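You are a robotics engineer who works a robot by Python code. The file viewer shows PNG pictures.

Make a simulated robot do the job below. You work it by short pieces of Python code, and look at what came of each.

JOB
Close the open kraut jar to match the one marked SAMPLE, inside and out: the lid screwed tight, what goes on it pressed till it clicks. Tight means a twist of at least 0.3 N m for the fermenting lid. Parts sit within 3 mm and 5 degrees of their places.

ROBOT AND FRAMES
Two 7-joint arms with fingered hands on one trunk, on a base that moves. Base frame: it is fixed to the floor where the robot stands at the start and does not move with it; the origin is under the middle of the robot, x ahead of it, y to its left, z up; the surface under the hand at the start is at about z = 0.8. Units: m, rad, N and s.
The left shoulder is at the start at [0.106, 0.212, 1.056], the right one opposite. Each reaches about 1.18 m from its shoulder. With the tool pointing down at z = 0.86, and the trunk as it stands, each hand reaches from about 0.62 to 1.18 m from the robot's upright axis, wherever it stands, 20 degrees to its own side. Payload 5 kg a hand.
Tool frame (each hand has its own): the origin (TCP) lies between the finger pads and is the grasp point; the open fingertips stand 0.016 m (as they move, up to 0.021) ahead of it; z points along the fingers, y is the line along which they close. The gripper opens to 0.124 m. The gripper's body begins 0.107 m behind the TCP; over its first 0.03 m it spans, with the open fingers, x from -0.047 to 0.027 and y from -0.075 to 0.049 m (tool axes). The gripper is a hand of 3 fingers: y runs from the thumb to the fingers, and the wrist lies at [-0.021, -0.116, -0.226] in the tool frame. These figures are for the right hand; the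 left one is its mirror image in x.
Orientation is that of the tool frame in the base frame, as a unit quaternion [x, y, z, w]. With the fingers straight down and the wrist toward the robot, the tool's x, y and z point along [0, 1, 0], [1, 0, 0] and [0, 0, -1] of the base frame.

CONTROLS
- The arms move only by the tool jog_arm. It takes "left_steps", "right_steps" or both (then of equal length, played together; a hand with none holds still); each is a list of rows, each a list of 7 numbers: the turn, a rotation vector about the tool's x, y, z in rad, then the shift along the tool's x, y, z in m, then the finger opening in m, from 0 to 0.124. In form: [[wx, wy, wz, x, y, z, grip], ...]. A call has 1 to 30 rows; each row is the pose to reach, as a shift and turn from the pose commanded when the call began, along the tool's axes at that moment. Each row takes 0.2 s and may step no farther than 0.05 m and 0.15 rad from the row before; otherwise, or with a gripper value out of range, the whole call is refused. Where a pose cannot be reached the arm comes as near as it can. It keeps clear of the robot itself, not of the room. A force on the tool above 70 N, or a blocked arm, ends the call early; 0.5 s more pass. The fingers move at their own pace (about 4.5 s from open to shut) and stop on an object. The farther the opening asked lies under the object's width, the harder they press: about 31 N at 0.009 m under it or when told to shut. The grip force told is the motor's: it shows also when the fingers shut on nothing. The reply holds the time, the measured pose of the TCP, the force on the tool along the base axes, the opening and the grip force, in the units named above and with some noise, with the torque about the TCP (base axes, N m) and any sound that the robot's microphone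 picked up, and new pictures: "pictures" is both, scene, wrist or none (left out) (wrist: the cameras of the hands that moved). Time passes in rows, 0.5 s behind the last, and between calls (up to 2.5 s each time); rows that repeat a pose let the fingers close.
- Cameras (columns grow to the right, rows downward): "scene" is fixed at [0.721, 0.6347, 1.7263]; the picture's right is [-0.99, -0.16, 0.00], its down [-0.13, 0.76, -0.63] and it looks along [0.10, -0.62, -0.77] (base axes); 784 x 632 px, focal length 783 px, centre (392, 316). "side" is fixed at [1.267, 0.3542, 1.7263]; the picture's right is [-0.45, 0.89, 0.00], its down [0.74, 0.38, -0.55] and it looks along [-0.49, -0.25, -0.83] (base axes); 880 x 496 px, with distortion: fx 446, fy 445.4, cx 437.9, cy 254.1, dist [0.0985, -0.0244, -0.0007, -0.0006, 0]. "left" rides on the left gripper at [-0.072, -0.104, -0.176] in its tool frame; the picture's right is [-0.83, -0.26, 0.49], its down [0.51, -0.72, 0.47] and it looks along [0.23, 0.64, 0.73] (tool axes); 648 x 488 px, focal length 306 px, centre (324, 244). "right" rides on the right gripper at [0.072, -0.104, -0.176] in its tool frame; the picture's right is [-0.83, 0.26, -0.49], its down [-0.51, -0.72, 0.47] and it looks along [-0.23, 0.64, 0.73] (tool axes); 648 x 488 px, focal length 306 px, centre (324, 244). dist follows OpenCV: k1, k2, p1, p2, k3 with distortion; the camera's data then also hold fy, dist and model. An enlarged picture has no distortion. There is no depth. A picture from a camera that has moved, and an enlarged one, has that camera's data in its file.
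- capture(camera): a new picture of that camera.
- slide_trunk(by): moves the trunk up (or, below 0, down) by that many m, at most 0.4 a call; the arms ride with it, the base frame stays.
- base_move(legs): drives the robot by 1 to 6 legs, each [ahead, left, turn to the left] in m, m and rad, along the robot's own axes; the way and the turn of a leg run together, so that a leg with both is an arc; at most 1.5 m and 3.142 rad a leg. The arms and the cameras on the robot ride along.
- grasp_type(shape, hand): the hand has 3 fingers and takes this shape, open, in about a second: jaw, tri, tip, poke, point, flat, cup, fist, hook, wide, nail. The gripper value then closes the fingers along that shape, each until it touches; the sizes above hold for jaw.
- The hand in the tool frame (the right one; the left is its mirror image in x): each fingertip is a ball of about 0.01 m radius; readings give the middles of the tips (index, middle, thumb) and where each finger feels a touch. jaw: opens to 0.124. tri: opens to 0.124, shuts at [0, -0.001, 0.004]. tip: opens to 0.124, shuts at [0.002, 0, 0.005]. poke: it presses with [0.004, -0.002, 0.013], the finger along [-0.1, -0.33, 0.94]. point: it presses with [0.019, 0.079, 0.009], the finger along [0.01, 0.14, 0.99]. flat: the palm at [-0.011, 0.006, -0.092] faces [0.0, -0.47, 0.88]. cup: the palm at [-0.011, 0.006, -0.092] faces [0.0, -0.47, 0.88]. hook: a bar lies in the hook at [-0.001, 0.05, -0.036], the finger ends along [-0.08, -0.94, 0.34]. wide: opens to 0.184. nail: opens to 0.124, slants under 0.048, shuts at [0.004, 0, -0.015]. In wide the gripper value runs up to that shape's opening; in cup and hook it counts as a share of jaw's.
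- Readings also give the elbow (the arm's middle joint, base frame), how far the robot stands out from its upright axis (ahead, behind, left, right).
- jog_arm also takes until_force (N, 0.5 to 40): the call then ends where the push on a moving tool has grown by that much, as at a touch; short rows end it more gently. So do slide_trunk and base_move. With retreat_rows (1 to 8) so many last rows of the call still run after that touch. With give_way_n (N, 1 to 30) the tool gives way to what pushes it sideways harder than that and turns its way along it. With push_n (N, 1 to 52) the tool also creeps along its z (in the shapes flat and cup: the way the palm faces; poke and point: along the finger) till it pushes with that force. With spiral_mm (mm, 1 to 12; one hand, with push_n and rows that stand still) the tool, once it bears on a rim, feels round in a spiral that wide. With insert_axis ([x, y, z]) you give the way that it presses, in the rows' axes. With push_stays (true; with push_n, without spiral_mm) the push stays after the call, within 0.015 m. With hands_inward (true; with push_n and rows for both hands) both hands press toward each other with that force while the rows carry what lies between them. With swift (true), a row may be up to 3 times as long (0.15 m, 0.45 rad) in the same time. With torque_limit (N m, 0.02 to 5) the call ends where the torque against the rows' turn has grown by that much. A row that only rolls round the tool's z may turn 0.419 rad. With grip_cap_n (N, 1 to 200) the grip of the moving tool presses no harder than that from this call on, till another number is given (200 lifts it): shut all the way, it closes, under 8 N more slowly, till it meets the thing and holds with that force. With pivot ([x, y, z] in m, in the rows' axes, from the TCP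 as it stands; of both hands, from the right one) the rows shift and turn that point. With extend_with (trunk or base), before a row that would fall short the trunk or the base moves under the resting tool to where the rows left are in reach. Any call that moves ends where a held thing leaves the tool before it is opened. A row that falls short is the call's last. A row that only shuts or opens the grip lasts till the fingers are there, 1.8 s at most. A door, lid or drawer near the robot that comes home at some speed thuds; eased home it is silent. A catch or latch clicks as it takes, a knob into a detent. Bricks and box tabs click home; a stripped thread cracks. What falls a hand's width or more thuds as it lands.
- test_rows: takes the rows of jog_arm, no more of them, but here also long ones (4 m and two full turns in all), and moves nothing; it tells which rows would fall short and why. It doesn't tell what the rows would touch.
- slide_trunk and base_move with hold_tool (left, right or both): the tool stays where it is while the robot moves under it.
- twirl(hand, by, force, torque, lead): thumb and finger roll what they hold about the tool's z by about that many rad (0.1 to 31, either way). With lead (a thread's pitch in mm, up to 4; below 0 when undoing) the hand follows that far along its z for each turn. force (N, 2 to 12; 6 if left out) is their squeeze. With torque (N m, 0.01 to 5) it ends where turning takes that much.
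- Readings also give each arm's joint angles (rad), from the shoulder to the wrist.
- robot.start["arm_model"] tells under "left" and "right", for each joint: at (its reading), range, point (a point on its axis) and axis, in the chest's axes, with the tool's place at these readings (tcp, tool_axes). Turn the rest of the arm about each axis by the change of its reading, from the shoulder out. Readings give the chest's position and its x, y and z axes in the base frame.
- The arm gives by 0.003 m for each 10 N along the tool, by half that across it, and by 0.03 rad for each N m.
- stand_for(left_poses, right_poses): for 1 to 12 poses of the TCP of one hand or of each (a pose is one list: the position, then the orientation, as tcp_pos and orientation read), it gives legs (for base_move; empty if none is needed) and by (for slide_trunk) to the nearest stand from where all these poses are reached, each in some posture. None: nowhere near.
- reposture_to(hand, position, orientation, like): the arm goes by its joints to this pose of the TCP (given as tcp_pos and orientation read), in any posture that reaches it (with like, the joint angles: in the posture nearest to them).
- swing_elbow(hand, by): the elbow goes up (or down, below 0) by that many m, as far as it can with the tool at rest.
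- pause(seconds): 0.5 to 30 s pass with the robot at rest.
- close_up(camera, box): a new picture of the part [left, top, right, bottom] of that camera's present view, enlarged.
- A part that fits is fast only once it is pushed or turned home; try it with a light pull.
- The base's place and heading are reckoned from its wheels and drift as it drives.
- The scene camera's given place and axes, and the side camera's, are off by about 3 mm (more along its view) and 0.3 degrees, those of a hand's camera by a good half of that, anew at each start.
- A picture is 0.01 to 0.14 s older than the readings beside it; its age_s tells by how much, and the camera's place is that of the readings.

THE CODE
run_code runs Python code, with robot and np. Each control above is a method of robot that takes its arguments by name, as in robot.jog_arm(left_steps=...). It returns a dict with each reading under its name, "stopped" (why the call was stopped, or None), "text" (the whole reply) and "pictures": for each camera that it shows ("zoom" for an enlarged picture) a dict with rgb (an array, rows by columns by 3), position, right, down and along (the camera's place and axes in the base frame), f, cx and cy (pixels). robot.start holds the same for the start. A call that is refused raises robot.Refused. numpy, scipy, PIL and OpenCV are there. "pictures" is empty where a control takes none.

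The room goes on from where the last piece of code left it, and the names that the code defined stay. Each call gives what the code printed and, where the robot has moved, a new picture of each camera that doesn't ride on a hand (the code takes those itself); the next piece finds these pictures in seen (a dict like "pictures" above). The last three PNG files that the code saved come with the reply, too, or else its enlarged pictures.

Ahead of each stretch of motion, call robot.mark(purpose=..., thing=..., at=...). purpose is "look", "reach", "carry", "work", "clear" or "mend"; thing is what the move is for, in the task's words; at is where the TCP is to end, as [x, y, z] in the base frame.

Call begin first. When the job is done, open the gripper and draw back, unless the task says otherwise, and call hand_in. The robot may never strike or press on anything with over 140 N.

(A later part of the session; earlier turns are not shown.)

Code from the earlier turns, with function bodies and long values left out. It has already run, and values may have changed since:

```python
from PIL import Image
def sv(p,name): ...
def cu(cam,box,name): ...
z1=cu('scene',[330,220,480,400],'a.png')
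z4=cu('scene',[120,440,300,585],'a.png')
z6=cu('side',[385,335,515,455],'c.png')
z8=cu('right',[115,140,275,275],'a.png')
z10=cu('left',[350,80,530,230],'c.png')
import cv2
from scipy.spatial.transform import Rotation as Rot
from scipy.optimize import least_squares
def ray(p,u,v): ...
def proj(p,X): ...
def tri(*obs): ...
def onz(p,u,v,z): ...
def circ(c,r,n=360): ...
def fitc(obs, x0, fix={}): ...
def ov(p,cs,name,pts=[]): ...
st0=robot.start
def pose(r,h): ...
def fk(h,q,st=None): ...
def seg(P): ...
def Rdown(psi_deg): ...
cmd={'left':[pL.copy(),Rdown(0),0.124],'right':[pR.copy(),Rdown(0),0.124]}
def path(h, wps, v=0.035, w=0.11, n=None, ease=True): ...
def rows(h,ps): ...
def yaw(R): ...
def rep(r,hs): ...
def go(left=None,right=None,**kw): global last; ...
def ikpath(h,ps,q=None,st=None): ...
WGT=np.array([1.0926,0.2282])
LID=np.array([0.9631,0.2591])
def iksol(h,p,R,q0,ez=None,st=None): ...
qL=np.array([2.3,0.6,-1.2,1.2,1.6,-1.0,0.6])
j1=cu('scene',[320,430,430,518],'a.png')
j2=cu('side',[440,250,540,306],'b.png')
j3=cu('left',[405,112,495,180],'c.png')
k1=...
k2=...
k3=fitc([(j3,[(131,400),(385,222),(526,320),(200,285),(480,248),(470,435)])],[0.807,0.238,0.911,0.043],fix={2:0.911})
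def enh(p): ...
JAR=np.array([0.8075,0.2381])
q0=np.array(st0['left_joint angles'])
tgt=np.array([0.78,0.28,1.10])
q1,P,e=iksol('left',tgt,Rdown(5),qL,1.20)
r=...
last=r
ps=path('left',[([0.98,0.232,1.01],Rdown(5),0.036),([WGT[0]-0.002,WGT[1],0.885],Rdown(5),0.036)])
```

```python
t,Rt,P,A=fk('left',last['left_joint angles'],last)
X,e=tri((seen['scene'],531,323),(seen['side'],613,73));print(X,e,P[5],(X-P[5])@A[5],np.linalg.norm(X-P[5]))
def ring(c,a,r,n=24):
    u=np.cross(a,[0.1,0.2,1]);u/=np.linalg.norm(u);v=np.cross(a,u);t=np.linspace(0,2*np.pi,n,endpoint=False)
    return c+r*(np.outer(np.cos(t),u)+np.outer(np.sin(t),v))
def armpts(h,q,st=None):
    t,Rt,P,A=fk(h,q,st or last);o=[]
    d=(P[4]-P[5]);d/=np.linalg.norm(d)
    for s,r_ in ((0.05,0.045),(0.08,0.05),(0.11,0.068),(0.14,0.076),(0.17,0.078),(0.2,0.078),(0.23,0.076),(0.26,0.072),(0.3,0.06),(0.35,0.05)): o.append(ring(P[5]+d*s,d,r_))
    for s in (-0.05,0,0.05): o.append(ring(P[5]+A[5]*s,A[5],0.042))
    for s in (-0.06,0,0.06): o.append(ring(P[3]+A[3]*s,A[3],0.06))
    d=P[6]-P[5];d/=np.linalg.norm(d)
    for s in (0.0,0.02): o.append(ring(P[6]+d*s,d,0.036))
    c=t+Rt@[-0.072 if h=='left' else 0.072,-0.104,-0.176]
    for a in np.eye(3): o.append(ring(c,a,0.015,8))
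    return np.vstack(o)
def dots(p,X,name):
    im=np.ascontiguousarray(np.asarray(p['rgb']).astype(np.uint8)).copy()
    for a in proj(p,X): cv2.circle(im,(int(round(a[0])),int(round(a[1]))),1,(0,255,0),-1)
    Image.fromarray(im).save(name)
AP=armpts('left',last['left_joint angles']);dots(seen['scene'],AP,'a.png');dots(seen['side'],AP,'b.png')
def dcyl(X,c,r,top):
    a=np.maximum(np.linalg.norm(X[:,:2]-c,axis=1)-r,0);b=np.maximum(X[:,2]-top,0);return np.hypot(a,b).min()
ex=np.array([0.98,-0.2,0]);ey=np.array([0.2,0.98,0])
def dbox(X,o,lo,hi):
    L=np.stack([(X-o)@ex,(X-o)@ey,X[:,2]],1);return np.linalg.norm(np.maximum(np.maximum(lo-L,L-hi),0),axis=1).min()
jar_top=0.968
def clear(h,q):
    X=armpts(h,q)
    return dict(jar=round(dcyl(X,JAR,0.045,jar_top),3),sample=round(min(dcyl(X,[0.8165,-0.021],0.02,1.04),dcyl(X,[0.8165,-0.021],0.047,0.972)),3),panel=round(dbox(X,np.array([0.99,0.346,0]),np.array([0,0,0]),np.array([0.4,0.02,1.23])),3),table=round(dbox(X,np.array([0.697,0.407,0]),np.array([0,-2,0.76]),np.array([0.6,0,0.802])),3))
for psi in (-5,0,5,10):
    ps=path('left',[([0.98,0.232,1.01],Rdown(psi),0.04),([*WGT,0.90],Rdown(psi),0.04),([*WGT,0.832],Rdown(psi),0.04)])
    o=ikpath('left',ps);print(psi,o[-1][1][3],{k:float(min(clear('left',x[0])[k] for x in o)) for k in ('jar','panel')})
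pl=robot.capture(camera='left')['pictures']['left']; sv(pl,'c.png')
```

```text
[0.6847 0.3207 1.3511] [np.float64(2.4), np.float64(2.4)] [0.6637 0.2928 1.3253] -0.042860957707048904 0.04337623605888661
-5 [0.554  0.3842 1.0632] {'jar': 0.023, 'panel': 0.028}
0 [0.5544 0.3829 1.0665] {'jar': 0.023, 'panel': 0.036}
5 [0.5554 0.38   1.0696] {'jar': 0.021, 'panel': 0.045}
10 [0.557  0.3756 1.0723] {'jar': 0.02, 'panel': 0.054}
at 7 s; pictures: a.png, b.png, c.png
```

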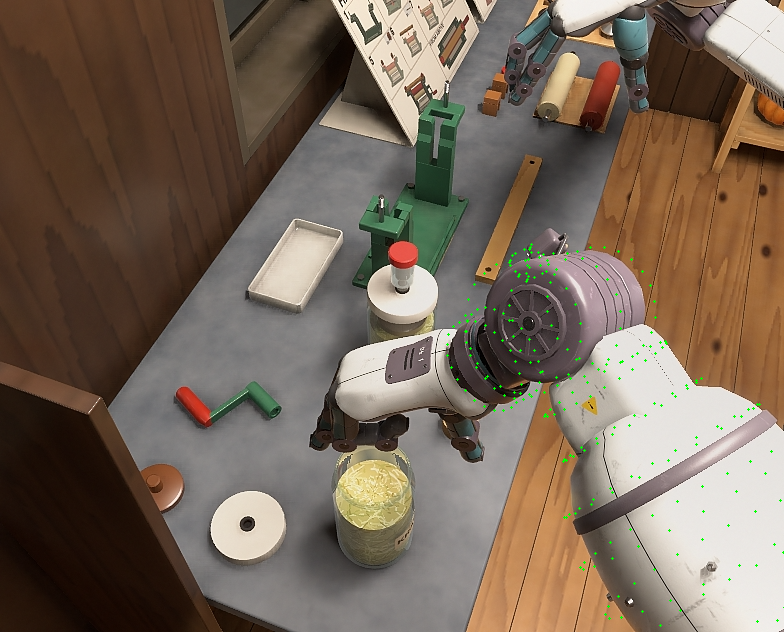

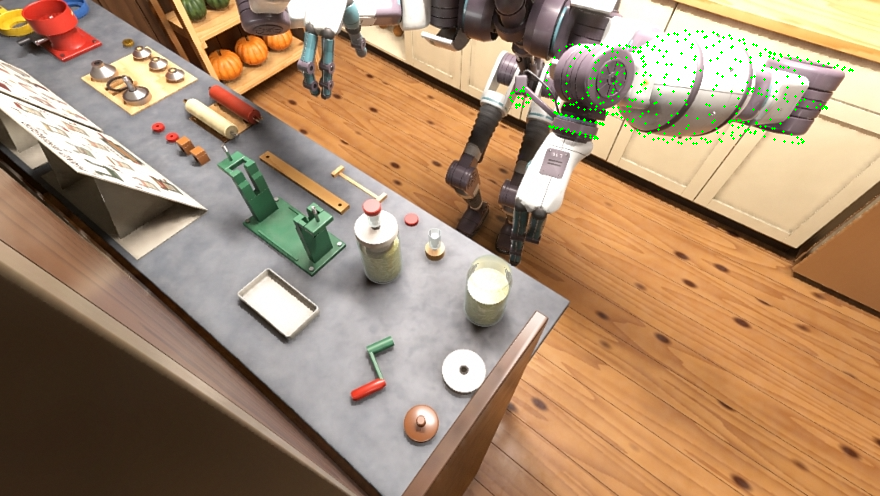

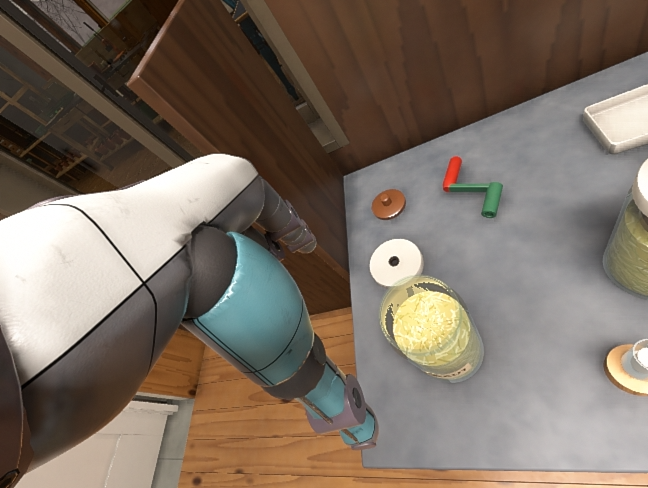

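```python
m1=cu('left',[350,265,510,390],'m1.png');m2=cu('left',[320,180,470,295],'m2.png')
PS=3
ps=path('left',[([0.99,0.232,1.01],Rdown(PS),0.036),([WGT[0]-0.001,WGT[1],0.875],Rdown(PS),0.036)],v=0.03)
r=go(left=ps)
print(clear('left',r['left_joint angles']))
pl=robot.capture(camera='left')['pictures']['left']; sv(pl,'a.png')
def cuat(cam,X,half,name):
    p=robot.capture(camera=cam)['pictures'][cam];u,v=proj(p,X)[0];H,W=p['rgb'].shape[:2];hv=half*H/W
    u=np.clip(u,half,W-half);v=np.clip(v,hv,H-hv)
    return cu(cam,[int(u-half),int(v-hv),int(u+half),int(v+hv)],name)
w1=cuat('left',[*WGT,0.845],75,'b.png');w2=cuat('side',[*WGT,0.86],75,'c.png')
```

```text
t 11.1 stopped: None
left p [1.0915 0.2297 0.8751] cmd [1.0916 0.2282 0.875 ] yaw 3.0 z [-0.0028 -0.0001 -1.    ] F [0.7, -0.2, 0.5] T [-0.02, 0.02, 0.0] w 0.0349 gf 0.0 
  tips [[-0.0011, 0.028, 0.0052], [0.0125, -0.0042, -0.0569], [0.0005, -0.0289, 0.0039]] q [2.272, 0.435, -1.559, 0.829, 1.276, -1.047, 0.52] elb [0.5529, 0.3781, 1.0768]
   left joints allow a turn about the tool's z of : [0.698, -1.047]
{'jar': np.float64(0.046), 'sample': np.float64(0.199), 'panel': np.float64(0.042), 'table': np.float64(0.208)}
at 11 s; pictures: scene, side, a.png, b.png, c.png
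```

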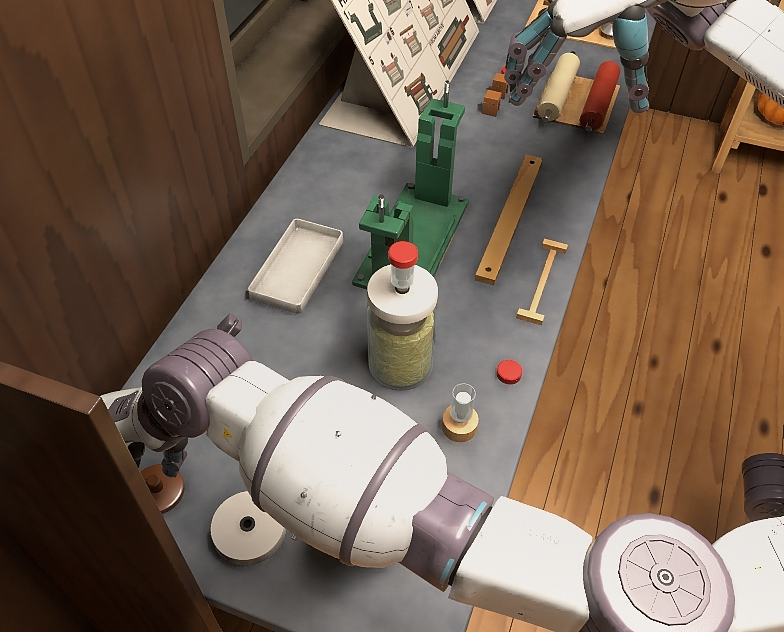

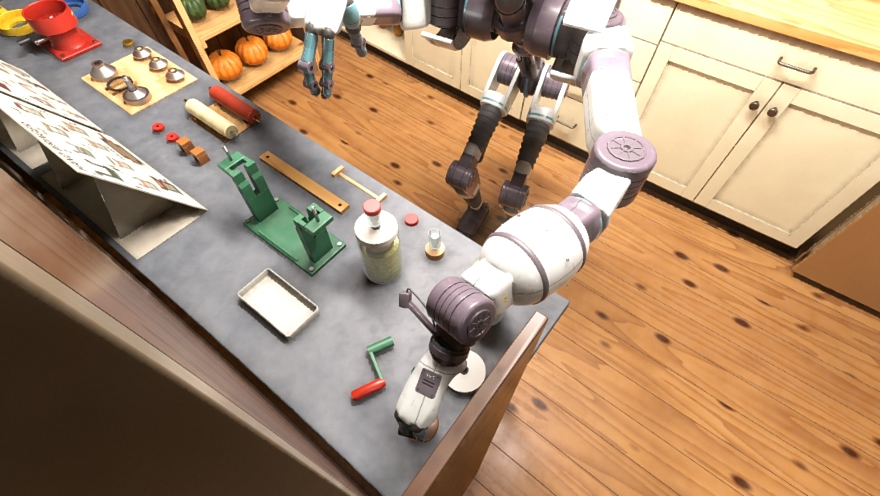

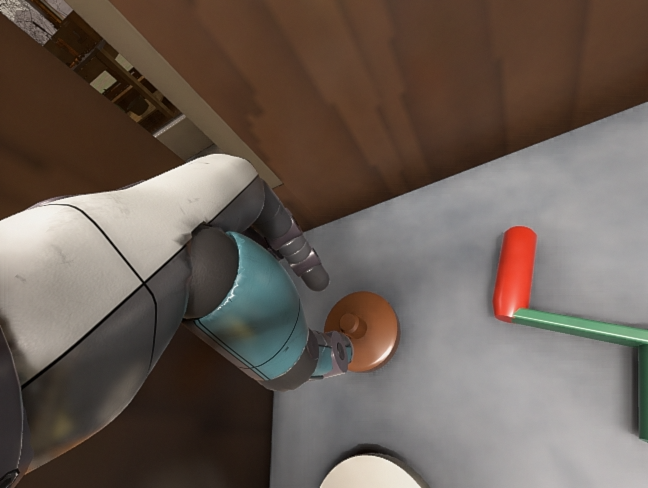

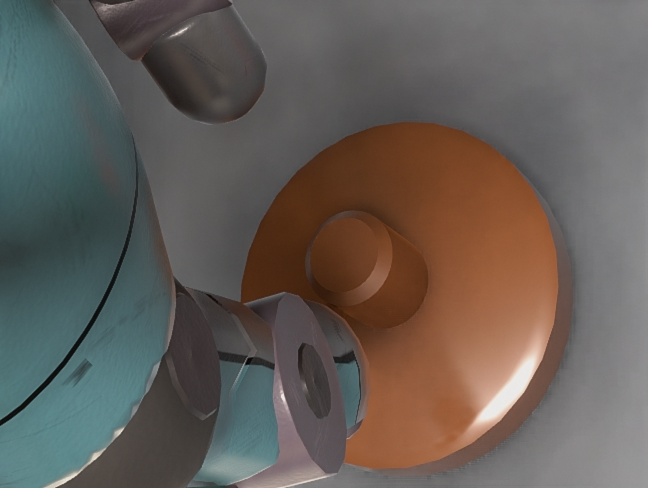

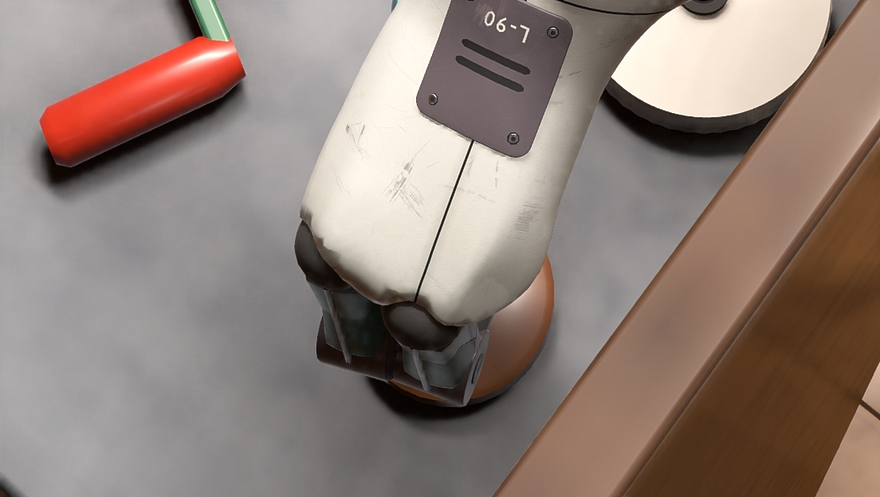

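```python
p,R=pose(last,'left')
print(onz(w1,345,256,0.8345),tri((w1,345,256),(z4,144,175),(z6,317,353),(z10,189.5,119)))
print(fitc([(w1,[(243,290),(300,168),(410,122),(500,152),(558,270),(520,385),(440,455),(370,468)])],[*WGT,0.814,0.034],fix={3:0.0341}))
print(fitc([(w1,[(243,290),(300,168),(410,122),(500,152),(558,270),(520,385),(440,455),(370,468)])],[*WGT,0.814,0.034],fix={2:0.813}))
c=onz(w1,345,256,0.8345)[:2]
ov(w1,[[*c,0.8345,0.0075],[*c,0.8125,0.034],[*c,0.802,0.034],[*c,0.8165,0.009]],'a.png',[p+R@t for t in last['left_fingertips']])
ov(m2,[[*c,0.8345,0.0075],[*c,0.8125,0.034],[*LID,0.8188,0.045]],'b.png')
ov(m1,[[*JAR,0.911,0.0432],[*JAR,0.968,0.0405]],'c.png')
```

```text
[1.0945 0.2287 0.8345] (array([1.0927, 0.2279, 0.8349]), [np.float64(1.5), np.float64(0.9), np.float64(1.3), np.float64(1.3)])
(array([1.0967, 0.23  , 0.8102, 0.0341]), 0.38)
(array([1.0955, 0.229 , 0.813 , 0.0337]), 0.38)
at 11 s; pictures: a.png, b.png, c.png
```

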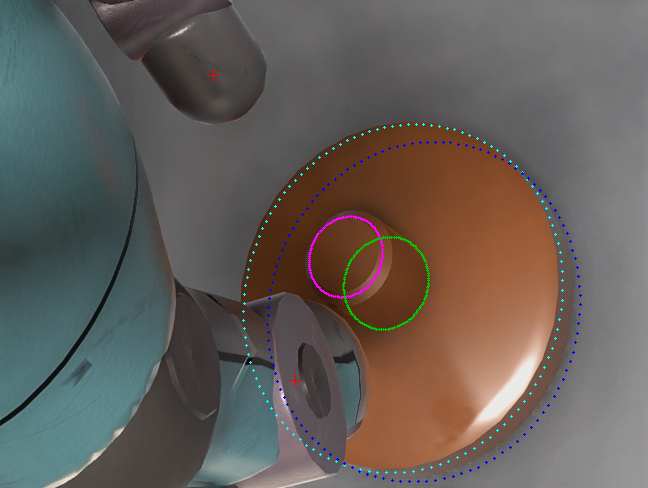

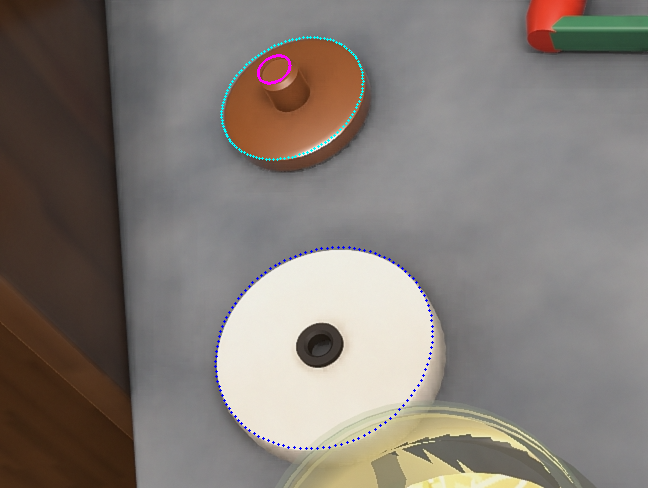

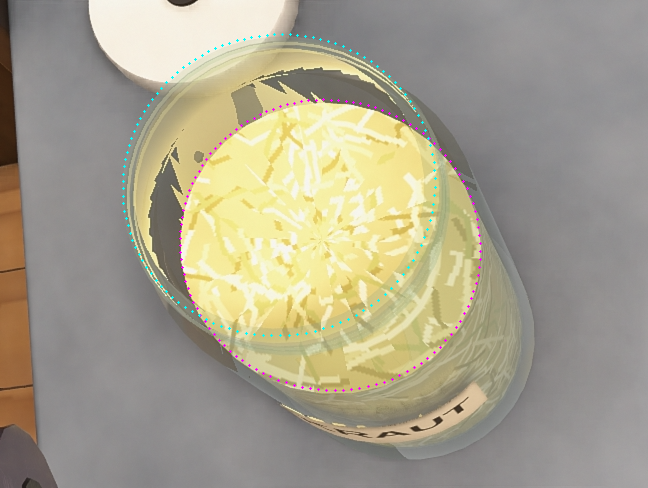

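```python
ps=path('left',[([1.0938,0.2275,0.8335],Rdown(PS),0.030)],v=0.012)
o=ikpath('left',ps);print(clear('left',o[-1][0]))
r=go(left=ps,until_force=4)
print(clear('left',r['left_joint angles']))
w3=cuat('left',[*WGT,0.835],75,'a.png')
```

```text
{'jar': np.float64(0.017), 'sample': np.float64(0.189), 'panel': np.float64(0.042), 'table': np.float64(0.175)}
t 13.3 stopped: None
left p [1.0951 0.2276 0.8334] cmd [1.0938 0.2275 0.8335] yaw 3.0 z [-0.0028 -0.0001 -1.    ] F [-0.4, -0.3, -0.7] T [0.0, -0.02, -0.04] w 0.0272 gf 0.0 
  tips [[-0.0019, 0.0239, 0.0049], [0.0125, -0.0042, -0.0569], [0.0007, -0.0263, 0.0038]] q [2.238, 0.429, -1.585, 0.82, 1.272, -0.997, 0.536] elb [0.5553, 0.3774, 1.0589]
   left joints allow a turn about the tool's z of : [0.698, -1.047]
{'jar': np.float64(0.017), 'sample': np.float64(0.189), 'panel': np.float64(0.042), 'table': np.float64(0.175)}
at 13 s; pictures: scene, side, a.png
```

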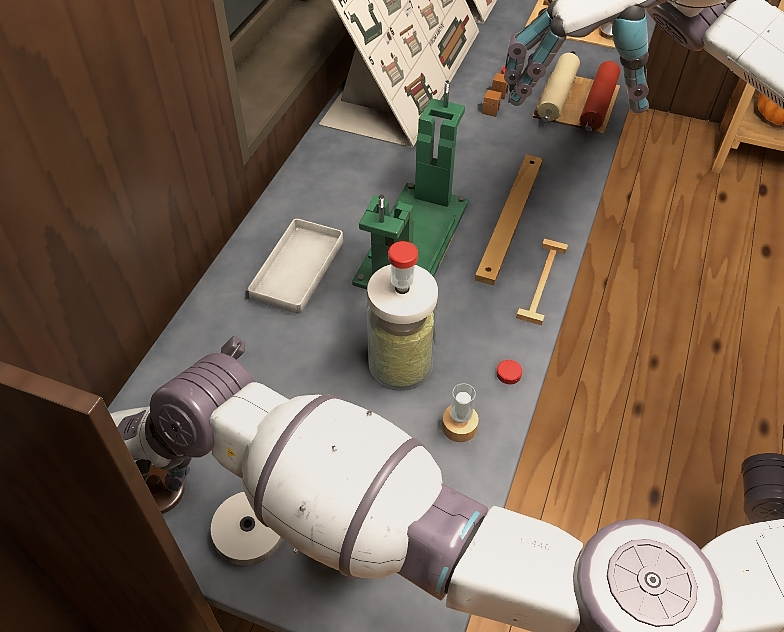

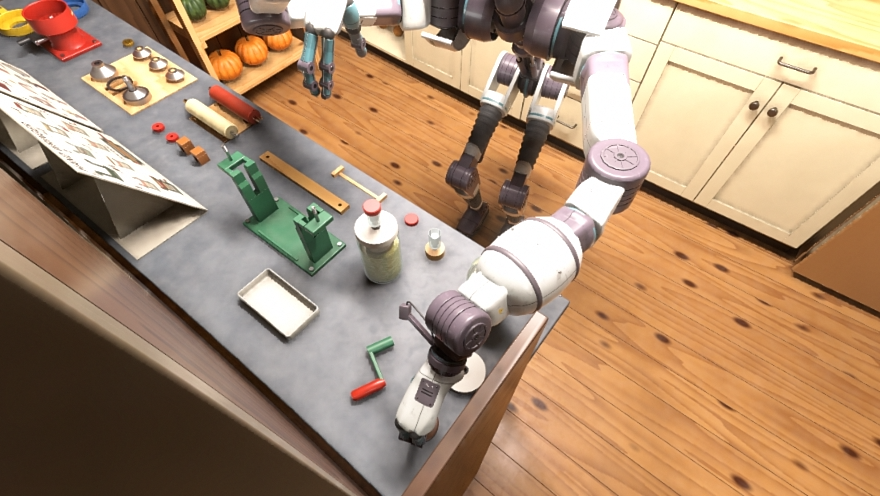

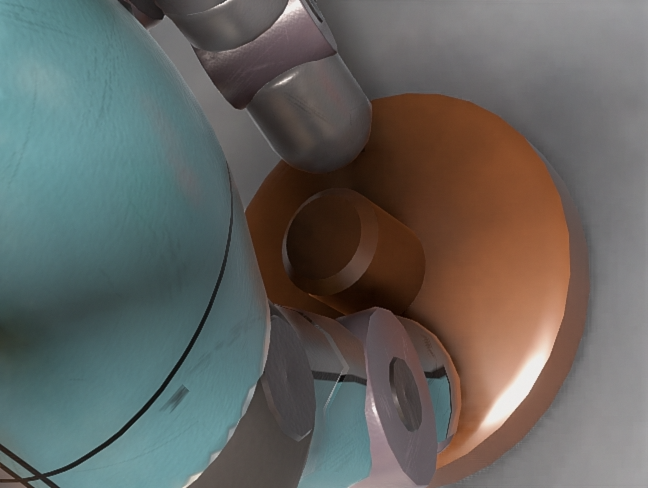

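```python
p,R=pose(last,'left')
K=onz(w3,324,236,0.8345);print(K,R.T@(K-p))
tips=[p+R@t for t in last['left_fingertips']];print(proj(w3,tips),0.0095*w3['f']/((tips[0]-w3['position'])@w3['along']))
print(tri((w3,324,236),(w1,345,256),(m2,275,68),(z10,189.5,119)))
```

```text
[1.0949 0.2281 0.8345] [ 0.0005 -0.0002 -0.0011]
[[317.2565 122.7401]
 [ 41.6686 169.5655]
 [383.3939 395.3466]] 54.1431131154101
(array([1.0943, 0.2278, 0.8342]), [np.float64(0.7), np.float64(0.9), np.float64(0.4), np.float64(1.8)])
at 13 s; pictures: none, as the robot has not moved
```

```python
pp=cmd['left'][0]+[0,0.001,0]
r=go(left=[(pp,Rdown(PS),0.009)]*3,grip_cap_n=14)
print(r['text'][:600])
w4=cuat('left',[*WGT,0.835],75,'a.png')
```

```text
t 14.3 stopped: None
left p [1.0939 0.2277 0.8341] cmd [1.0938 0.2285 0.8335] yaw 3.0 z [-0.0028 -0.0001 -1.    ] F [-0.6, -1.4, -0.5] T [0.03, -0.05, -0.02] w 0.0146 gf 13.8 
  tips [[-0.0027, 0.0155, 0.0052], [0.0128, -0.0046, -0.0585], [-0.0002, -0.0182, 0.0024]] q [2.238, 0.429, -1.585, 0.82, 1.272, -0.997, 0.536] elb [0.556, 0.3824, 1.0576]
   left_mean force : [0.14, 0.38, 0.04]
   left_touch : [[-0.0017, 0.0075, 0.0058], None, [0.0, -0.0101, 0.0035]]
   right_mean force : [-0.26, 0.11, 0.19]
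   left joints allow a turn about the tool's z of : [0.698, -1.047]
time_s: 14.3
left_tcp_pos: [1.0939, 0.2277, 0.8341]
left_orientation: [0.688, 0.725, -0.001, -0.001]
left_wrist_force: [-0.6, -1.4, -0.5]
left_mean force: [0.14, 0.38, 0.04]
left_torque: [0.03, -0.05, -0.02]
left_gripper_width: 0.0146
left_grasp_force: 13.8
left_shape: tip
left_fingertips: [[-0.0027, 0.0155, 0.0052], [0.0128, -0.0046, -0.0585], [-0.0002, -0.0182, 0.0024]]
left_touch: [[-0.0017, 0.0075, 0.0058], -, [0.0, -0.0101, 0.0035]]
left_joint angles: [2.238, 0.429, -1.585, 0.82, 1.272, -0.997, 0.536]
left_elbow: [0.556, 0.3824, 1.0576]
right_tcp_pos: [0.6323, -0.1818, 1.1706]
right_orien
at 14 s; pictures: scene, side, a.png
```

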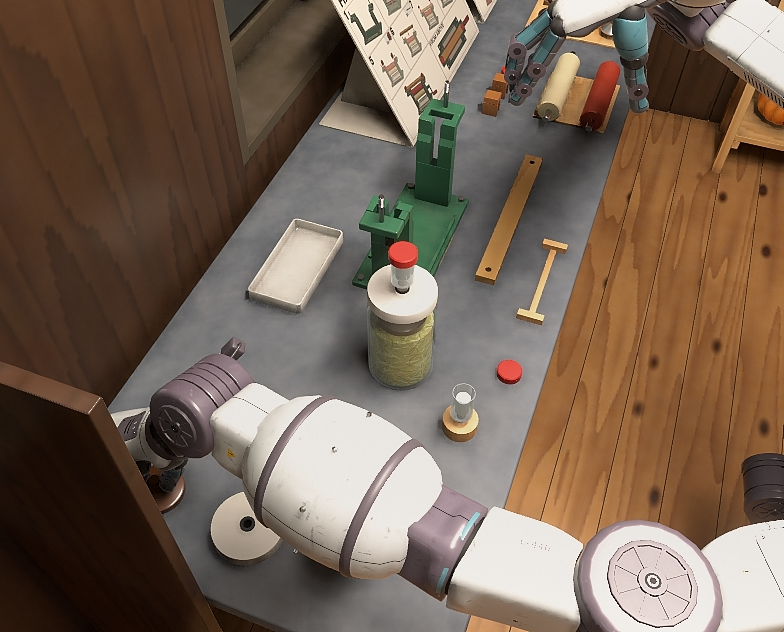

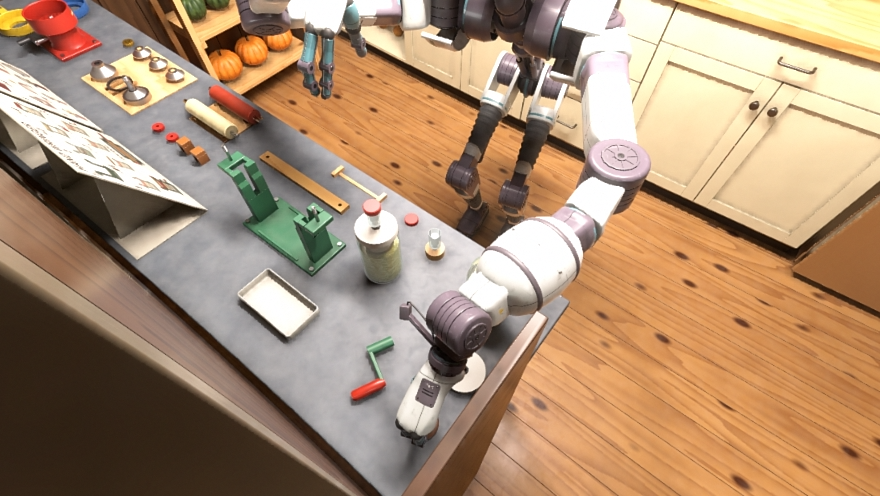

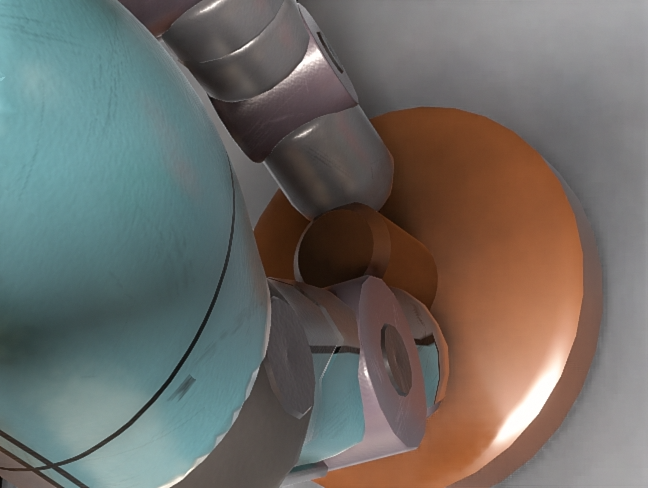

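```python
robot.mark(purpose='carry',thing='weight into the kraut jar',at=[float(JAR[0]),float(JAR[1]),0.944])
g=0.009
ps=path('left',[([1.09,0.228,0.89],Rdown(PS),g),([0.99,0.233,1.015],Rdown(PS),g),([0.89,0.237,1.035],Rdown(PS),g),([JAR[0]+0.001,JAR[1]+0.001,1.012],Rdown(PS),g)],v=0.024)
print(len(ps),robot.test_rows(left_steps=rows('left',ps))['text'])
r=go(left=ps)
w5=cuat('left',[*JAR,0.985],110,'a.png');w6=cuat('scene',[*JAR,1.0],85,'b.png');w7=cuat('side',[*JAR,0.985],75,'c.png')
```

```text
21 every row is in reach
left fingertips at the last pose, as now bent (base frame): [[0.824, 0.237, 1.007], [0.803, 0.252, 1.071], [0.791, 0.238, 1.009]]
t 19.0 stopped: None
left p [0.8083 0.2406 1.0112] cmd [0.8085 0.2391 1.012 ] yaw 3.0 z [-0.0028 -0.0001 -1.    ] F [-0.2, 0.4, -1.9] T [0.0, 0.02, 0.01] w 0.014 gf 14.0 
  tips [[-0.0027, 0.0155, 0.0052], [0.0131, -0.0032, -0.0709], [-0.0012, -0.0171, 0.0031]] q [2.517, 0.942, -1.553, 1.841, 1.274, -1.393, 0.97] elb [0.4007, 0.576, 1.1436]
   left_touch : [[-0.0028, 0.0092, 0.0045], None, [-0.0018, -0.0083, 0.0031]]
   left joints allow a turn about the tool's z of : [3.491, -2.443]
at 19 s; pictures: scene, side, a.png, b.png, c.png
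```

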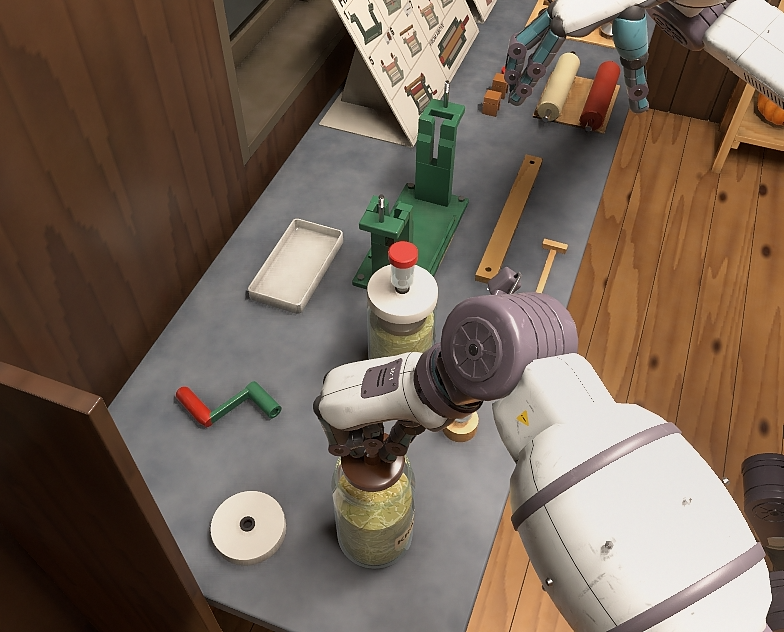

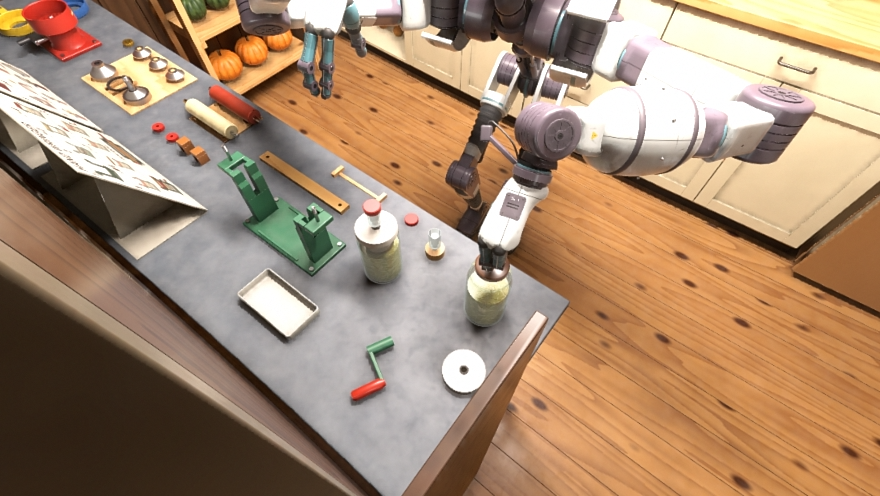

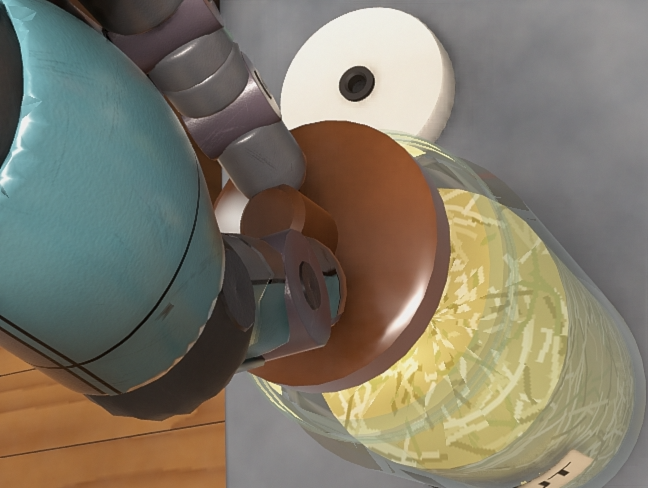

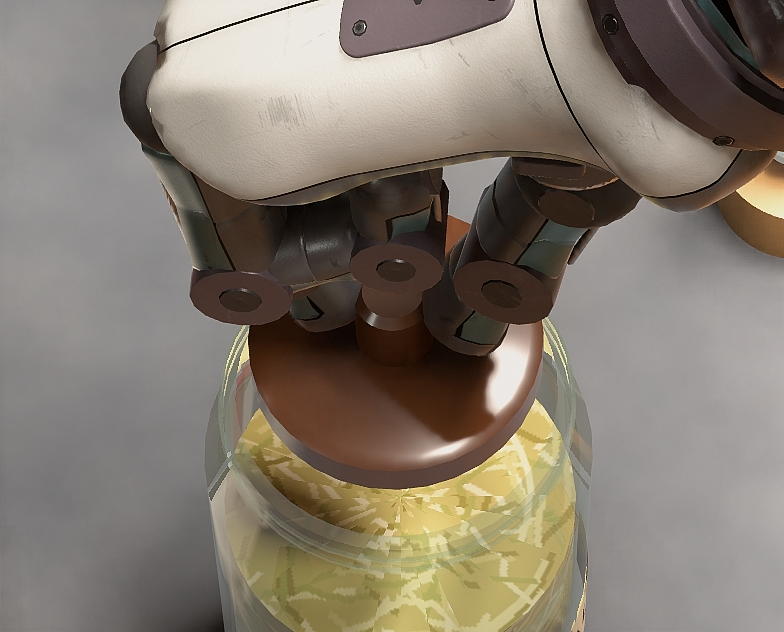

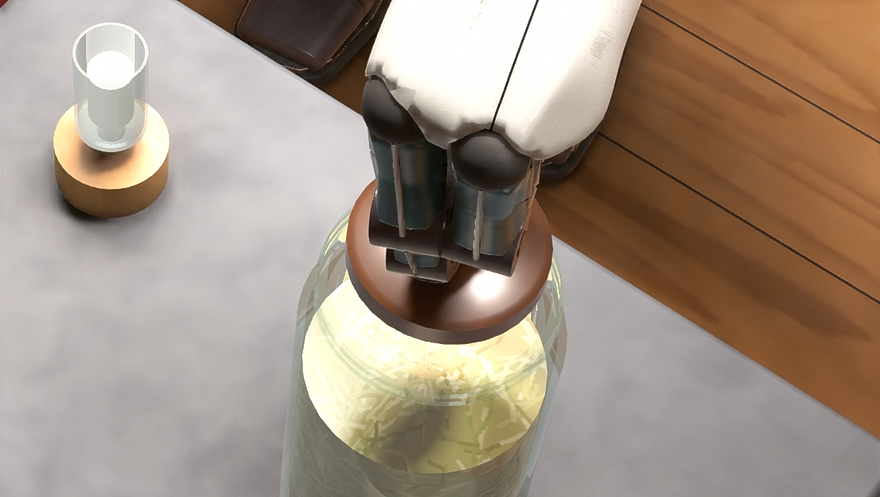

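```python
def fit3(obs,x0,r=None):
    # centre xyz, tilt nx, ny, radius
    def res(q):
        c=q[:3];n=np.array([q[3],q[4],1.]);n/=np.linalg.norm(n);out=[]
        for p,pts in obs:
            for u,v in pts:
                o,d=ray(p,u,v);P=o+d*((c-o)@n)/(d@n);out.append(np.linalg.norm(P-c)-(r or q[5]))
        return np.r_[np.array(out)*1000,1e-3*(q[5]-x0[3])]
    s=least_squares(res,[*x0[:3],0,0,x0[3]]);return s.x,round(float(np.sqrt(np.mean(s.fun**2))),2)
def shifted(p,d):
    q=dict(p);q['position']=np.array(p['position'])+d;return q
dS=np.r_[JAR-k1[0][:2],0];dD=np.r_[JAR-k2[0][:2],0]
o5=[(330,120),(400,145),(437,235),(415,320),(360,368),(295,386),(255,378),(215,205)]
o6=[(249,345),(275,415),(340,458),(400,467),(470,450),(520,410),(543,345)]
o7=[(346,243),(365,292),(410,324),(450,331),(500,318),(540,283),(552,245),(362,195)]
f=fit3([(w5,o5),(shifted(w6,dS),o6),(shifted(w7,dD),o7)],[*JAR,0.989,0.034]);print(f)
for p_,o in ((w5,o5),(shifted(w6,dS),o6),(shifted(w7,dD),o7)): print(fitc([(p_,o)],[*JAR,0.989,0.034],fix={2:f[0][2]}))
p,R=pose(last,'left');print(R.T@(f[0][:3]-p))
def onplane(p_,u,v,c,n):
    o,d=ray(p_,u,v);return o+d*((c-o)@n)/(d@n)
for n,uv,x in (('tIP',(503,295),0.011),('tIPedge',(553,292),0.011),('mPIP',(240,298),0.026),('mDIP',(396,270),0.025),('tMCP',(565,205),0.012)):
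    print(n,R.T@(onplane(w6,*uv,p+R[:,0]*x,R[:,0])-p))
for n,uv,x in (('tIP',(312,285),-0.012),('iDIP',(262,82),-0.015)):
    print(n,R.T@(onplane(w5,*uv,p+R[:,0]*x,R[:,0])-p))
print(fitc([(w5,[(445,188),(530,232),(568,330),(540,410),(440,469),(360,440),(328,400)])],[*JAR,0.911,0.0432],fix={2:0.911}))
w8=cuat('right',[*JAR,1.0],80,'a.png')
ov(w5,[[*JAR,0.911,0.0432],[*JAR,0.968,0.0405],[*JAR,0.968,0.038],[*LID,0.8188,0.045]],'b.png')
```

```text
(array([ 0.8063,  0.2385,  0.9919,  0.0441, -0.0411,  0.0337]), 0.49)
(array([0.8061, 0.2391, 0.9919, 0.0335]), 0.36)
(array([0.8067, 0.2375, 0.9919, 0.0338]), 0.23)
(array([0.8074, 0.2382, 0.9919, 0.0335]), 0.59)
[-0.002  -0.002   0.0193]
tIP [ 0.011  -0.0276 -0.0291]
tIPedge [ 0.011  -0.0384 -0.0324]
mPIP [ 0.026   0.0265 -0.0437]
mDIP [ 0.025  -0.0068 -0.0599]
tMCP [ 0.012  -0.0405 -0.0704]
tIP [-0.012  -0.0288 -0.0158]
iDIP [-0.015   0.0236 -0.0142]
(array([0.8063, 0.2387, 0.911 , 0.0425]), 0.42)
at 19 s; pictures: a.png, b.png
```

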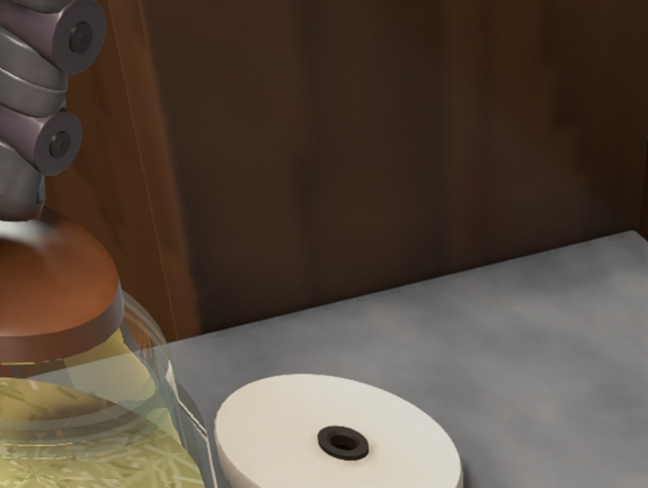

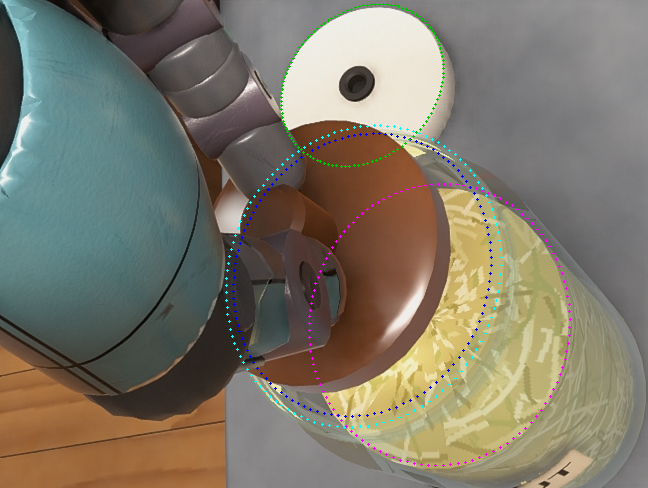

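```python
zs=[1.008,1.004,1.000,0.996,0.992,0.987,0.982,0.977,0.972,0.967,0.963,0.959,0.956,0.954,0.952,0.9505,0.949,0.948,0.947,0.946,0.945,0.944,0.943,0.942,0.941,0.940]
r=go(left=[(np.array([0.8091,0.2386,z]),Rdown(PS),g) for z in zs],until_force=2.0)
print(r['text'][:300])
w5=cuat('left',[*JAR,0.93],110,'a.png');w6=cuat('scene',[*JAR,0.95],75,'b.png');w7=cuat('side',[*JAR,0.94],70,'c.png')
```

```text
t 23.2 stopped: stopped in row 18 (left hand): the force on the tool changed by as much as was asked; the commanded pose now lies on the row's line, as far along as the tool got
left p [0.8088 0.2396 0.9502] cmd [0.8088 0.2396 0.9502] yaw 3.0 z [-0.0028 -0.0001 -1.    ] F [0.0, 0.1, -0.2] T [-0.04, -0.03, 0.0] w 0.0141 gf 13.7 
  tips [[-0.0027, 0.0155, 0.0052], [0.0138, -0.0028, -0.072], [-0.0004, -0.0174, 0.0028]] q [2.447, 0.962, -1.592, 1.883, 1.199, -1.325, 1.018] elb [0.4012, 0.5871, 1.1198]
   left_touch : [[-0.0018, 0.0089, 0.0044], None, [-0.001, -0.0085, 0.0032]]
   left joints allow a turn about the tool's z of : [3.491, -2.443]
   stopped in row 18 (left hand) : the force on the tool changed by as much as was asked; the commanded pose now lies on the row's line, as far along as the tool got
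time_s: 23.2
left_tcp_pos: [0.8088, 0.2396, 0.9502]
left_orientation: [0.688, 0.725, -0.001, -0.001]
left_wrist_force: [0.0, 0.1, -0.2]
left_torque: [-0.04, -0.03, 0.0]
left_gripper_width: 0.0141
left_grasp_force: 13.7
left_shape: tip
left_fingertips: [[-0.0027, 0.0155, 0.0052], [0.0138, -0.0028, -0
at 23 s; pictures: scene, side, a.png, b.png, c.png
```

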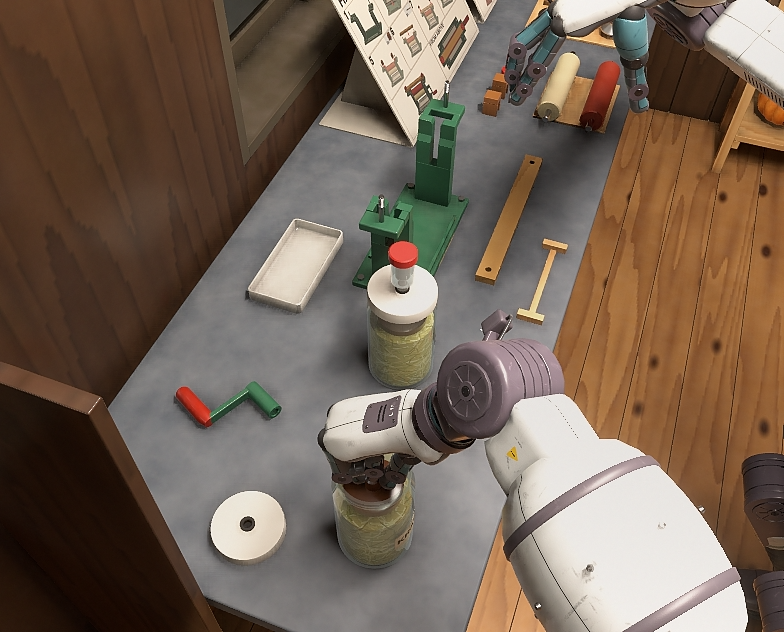

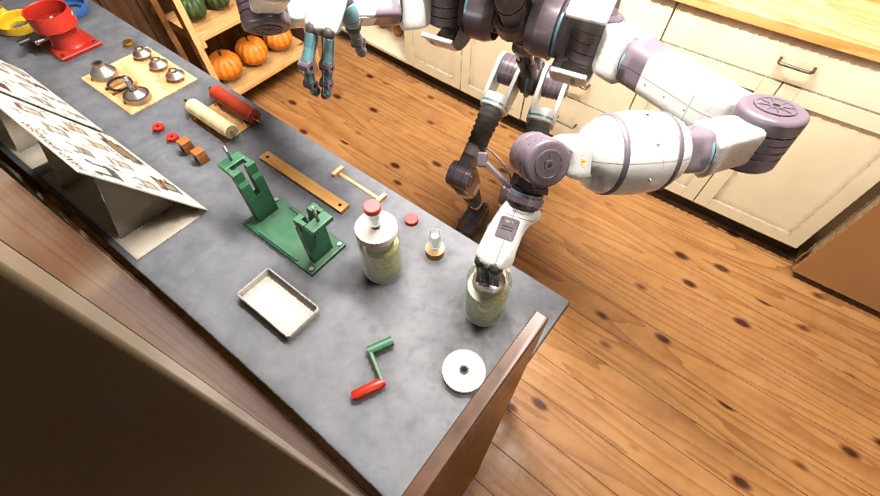

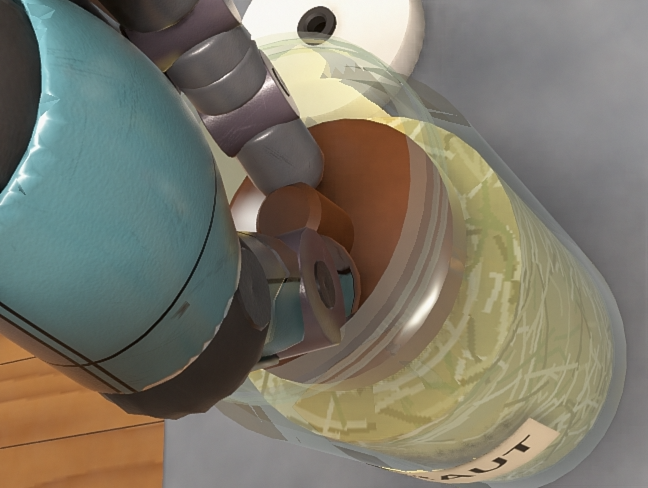

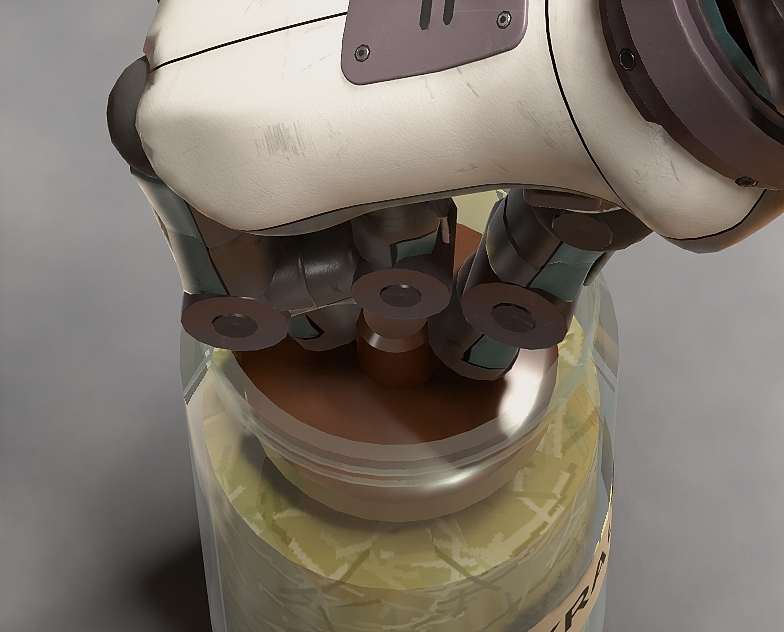

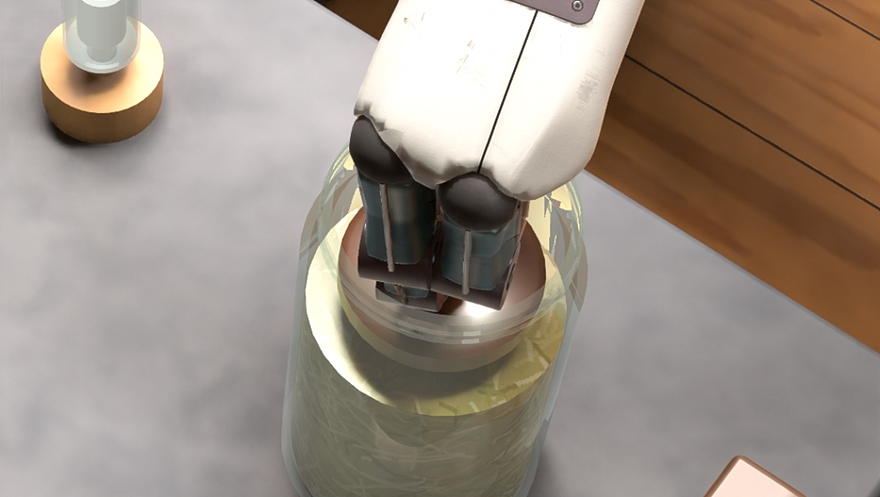

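```python
r=robot.pause(seconds=0.6);last=r;rep(r,['left'])
p,R=pose(last,'left')
o5=[(350,118),(400,128),(440,175),(453,240),(430,320),(370,370),(300,383),(230,205)]
o6=[(300,465),(400,498),(480,478),(540,420),(556,360),(243,365)]
o7=[(341,255),(360,318),(440,360),(500,344),(546,270),(355,215)]
f=fit3([(w5,o5),(shifted(w6,dS),o6),(shifted(w7,dD),o7)],[*JAR,0.93,0.034]);print(f,R.T@(f[0][:3]-p))
c=f[0]
for p_,n in ((w5,'a.png'),(shifted(w6,dS),'b.png')):
    ov(p_,[[*JAR,0.911,0.0432],[*JAR,0.968,0.038],[c[0],c[1],c[2]-0.012,0.034]],n)
w8=cuat('right',[*JAR,0.94],80,'c.png')
```

```text
t 23.8 stopped: None
left p [0.8088 0.2396 0.9502] cmd [0.8088 0.2396 0.9502] yaw 3.0 z [-0.0028 -0.0001 -1.    ] F [-0.3, 0.1, 0.3] T [-0.02, -0.04, -0.01] w 0.0141 gf 14.5 
  tips [[-0.0027, 0.0155, 0.0052], [0.0138, -0.0028, -0.072], [-0.0004, -0.0174, 0.0028]] q [2.447, 0.962, -1.592, 1.883, 1.199, -1.325, 1.018] elb [0.4012, 0.5871, 1.1198]
   left_mean force : [-0.69, -0.06, -0.09]
   left_touch : [[-0.0025, 0.009, 0.0049], None, [-0.0011, -0.0088, 0.0028]]
   right_mean force : [0.27, 0.11, 0.15]
(array([ 0.8072,  0.2375,  0.9317,  0.0122, -0.0039,  0.0336]), 0.54) [-0.002  -0.0017  0.0185]
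at 24 s; pictures: scene, side, a.png, b.png, c.png
```

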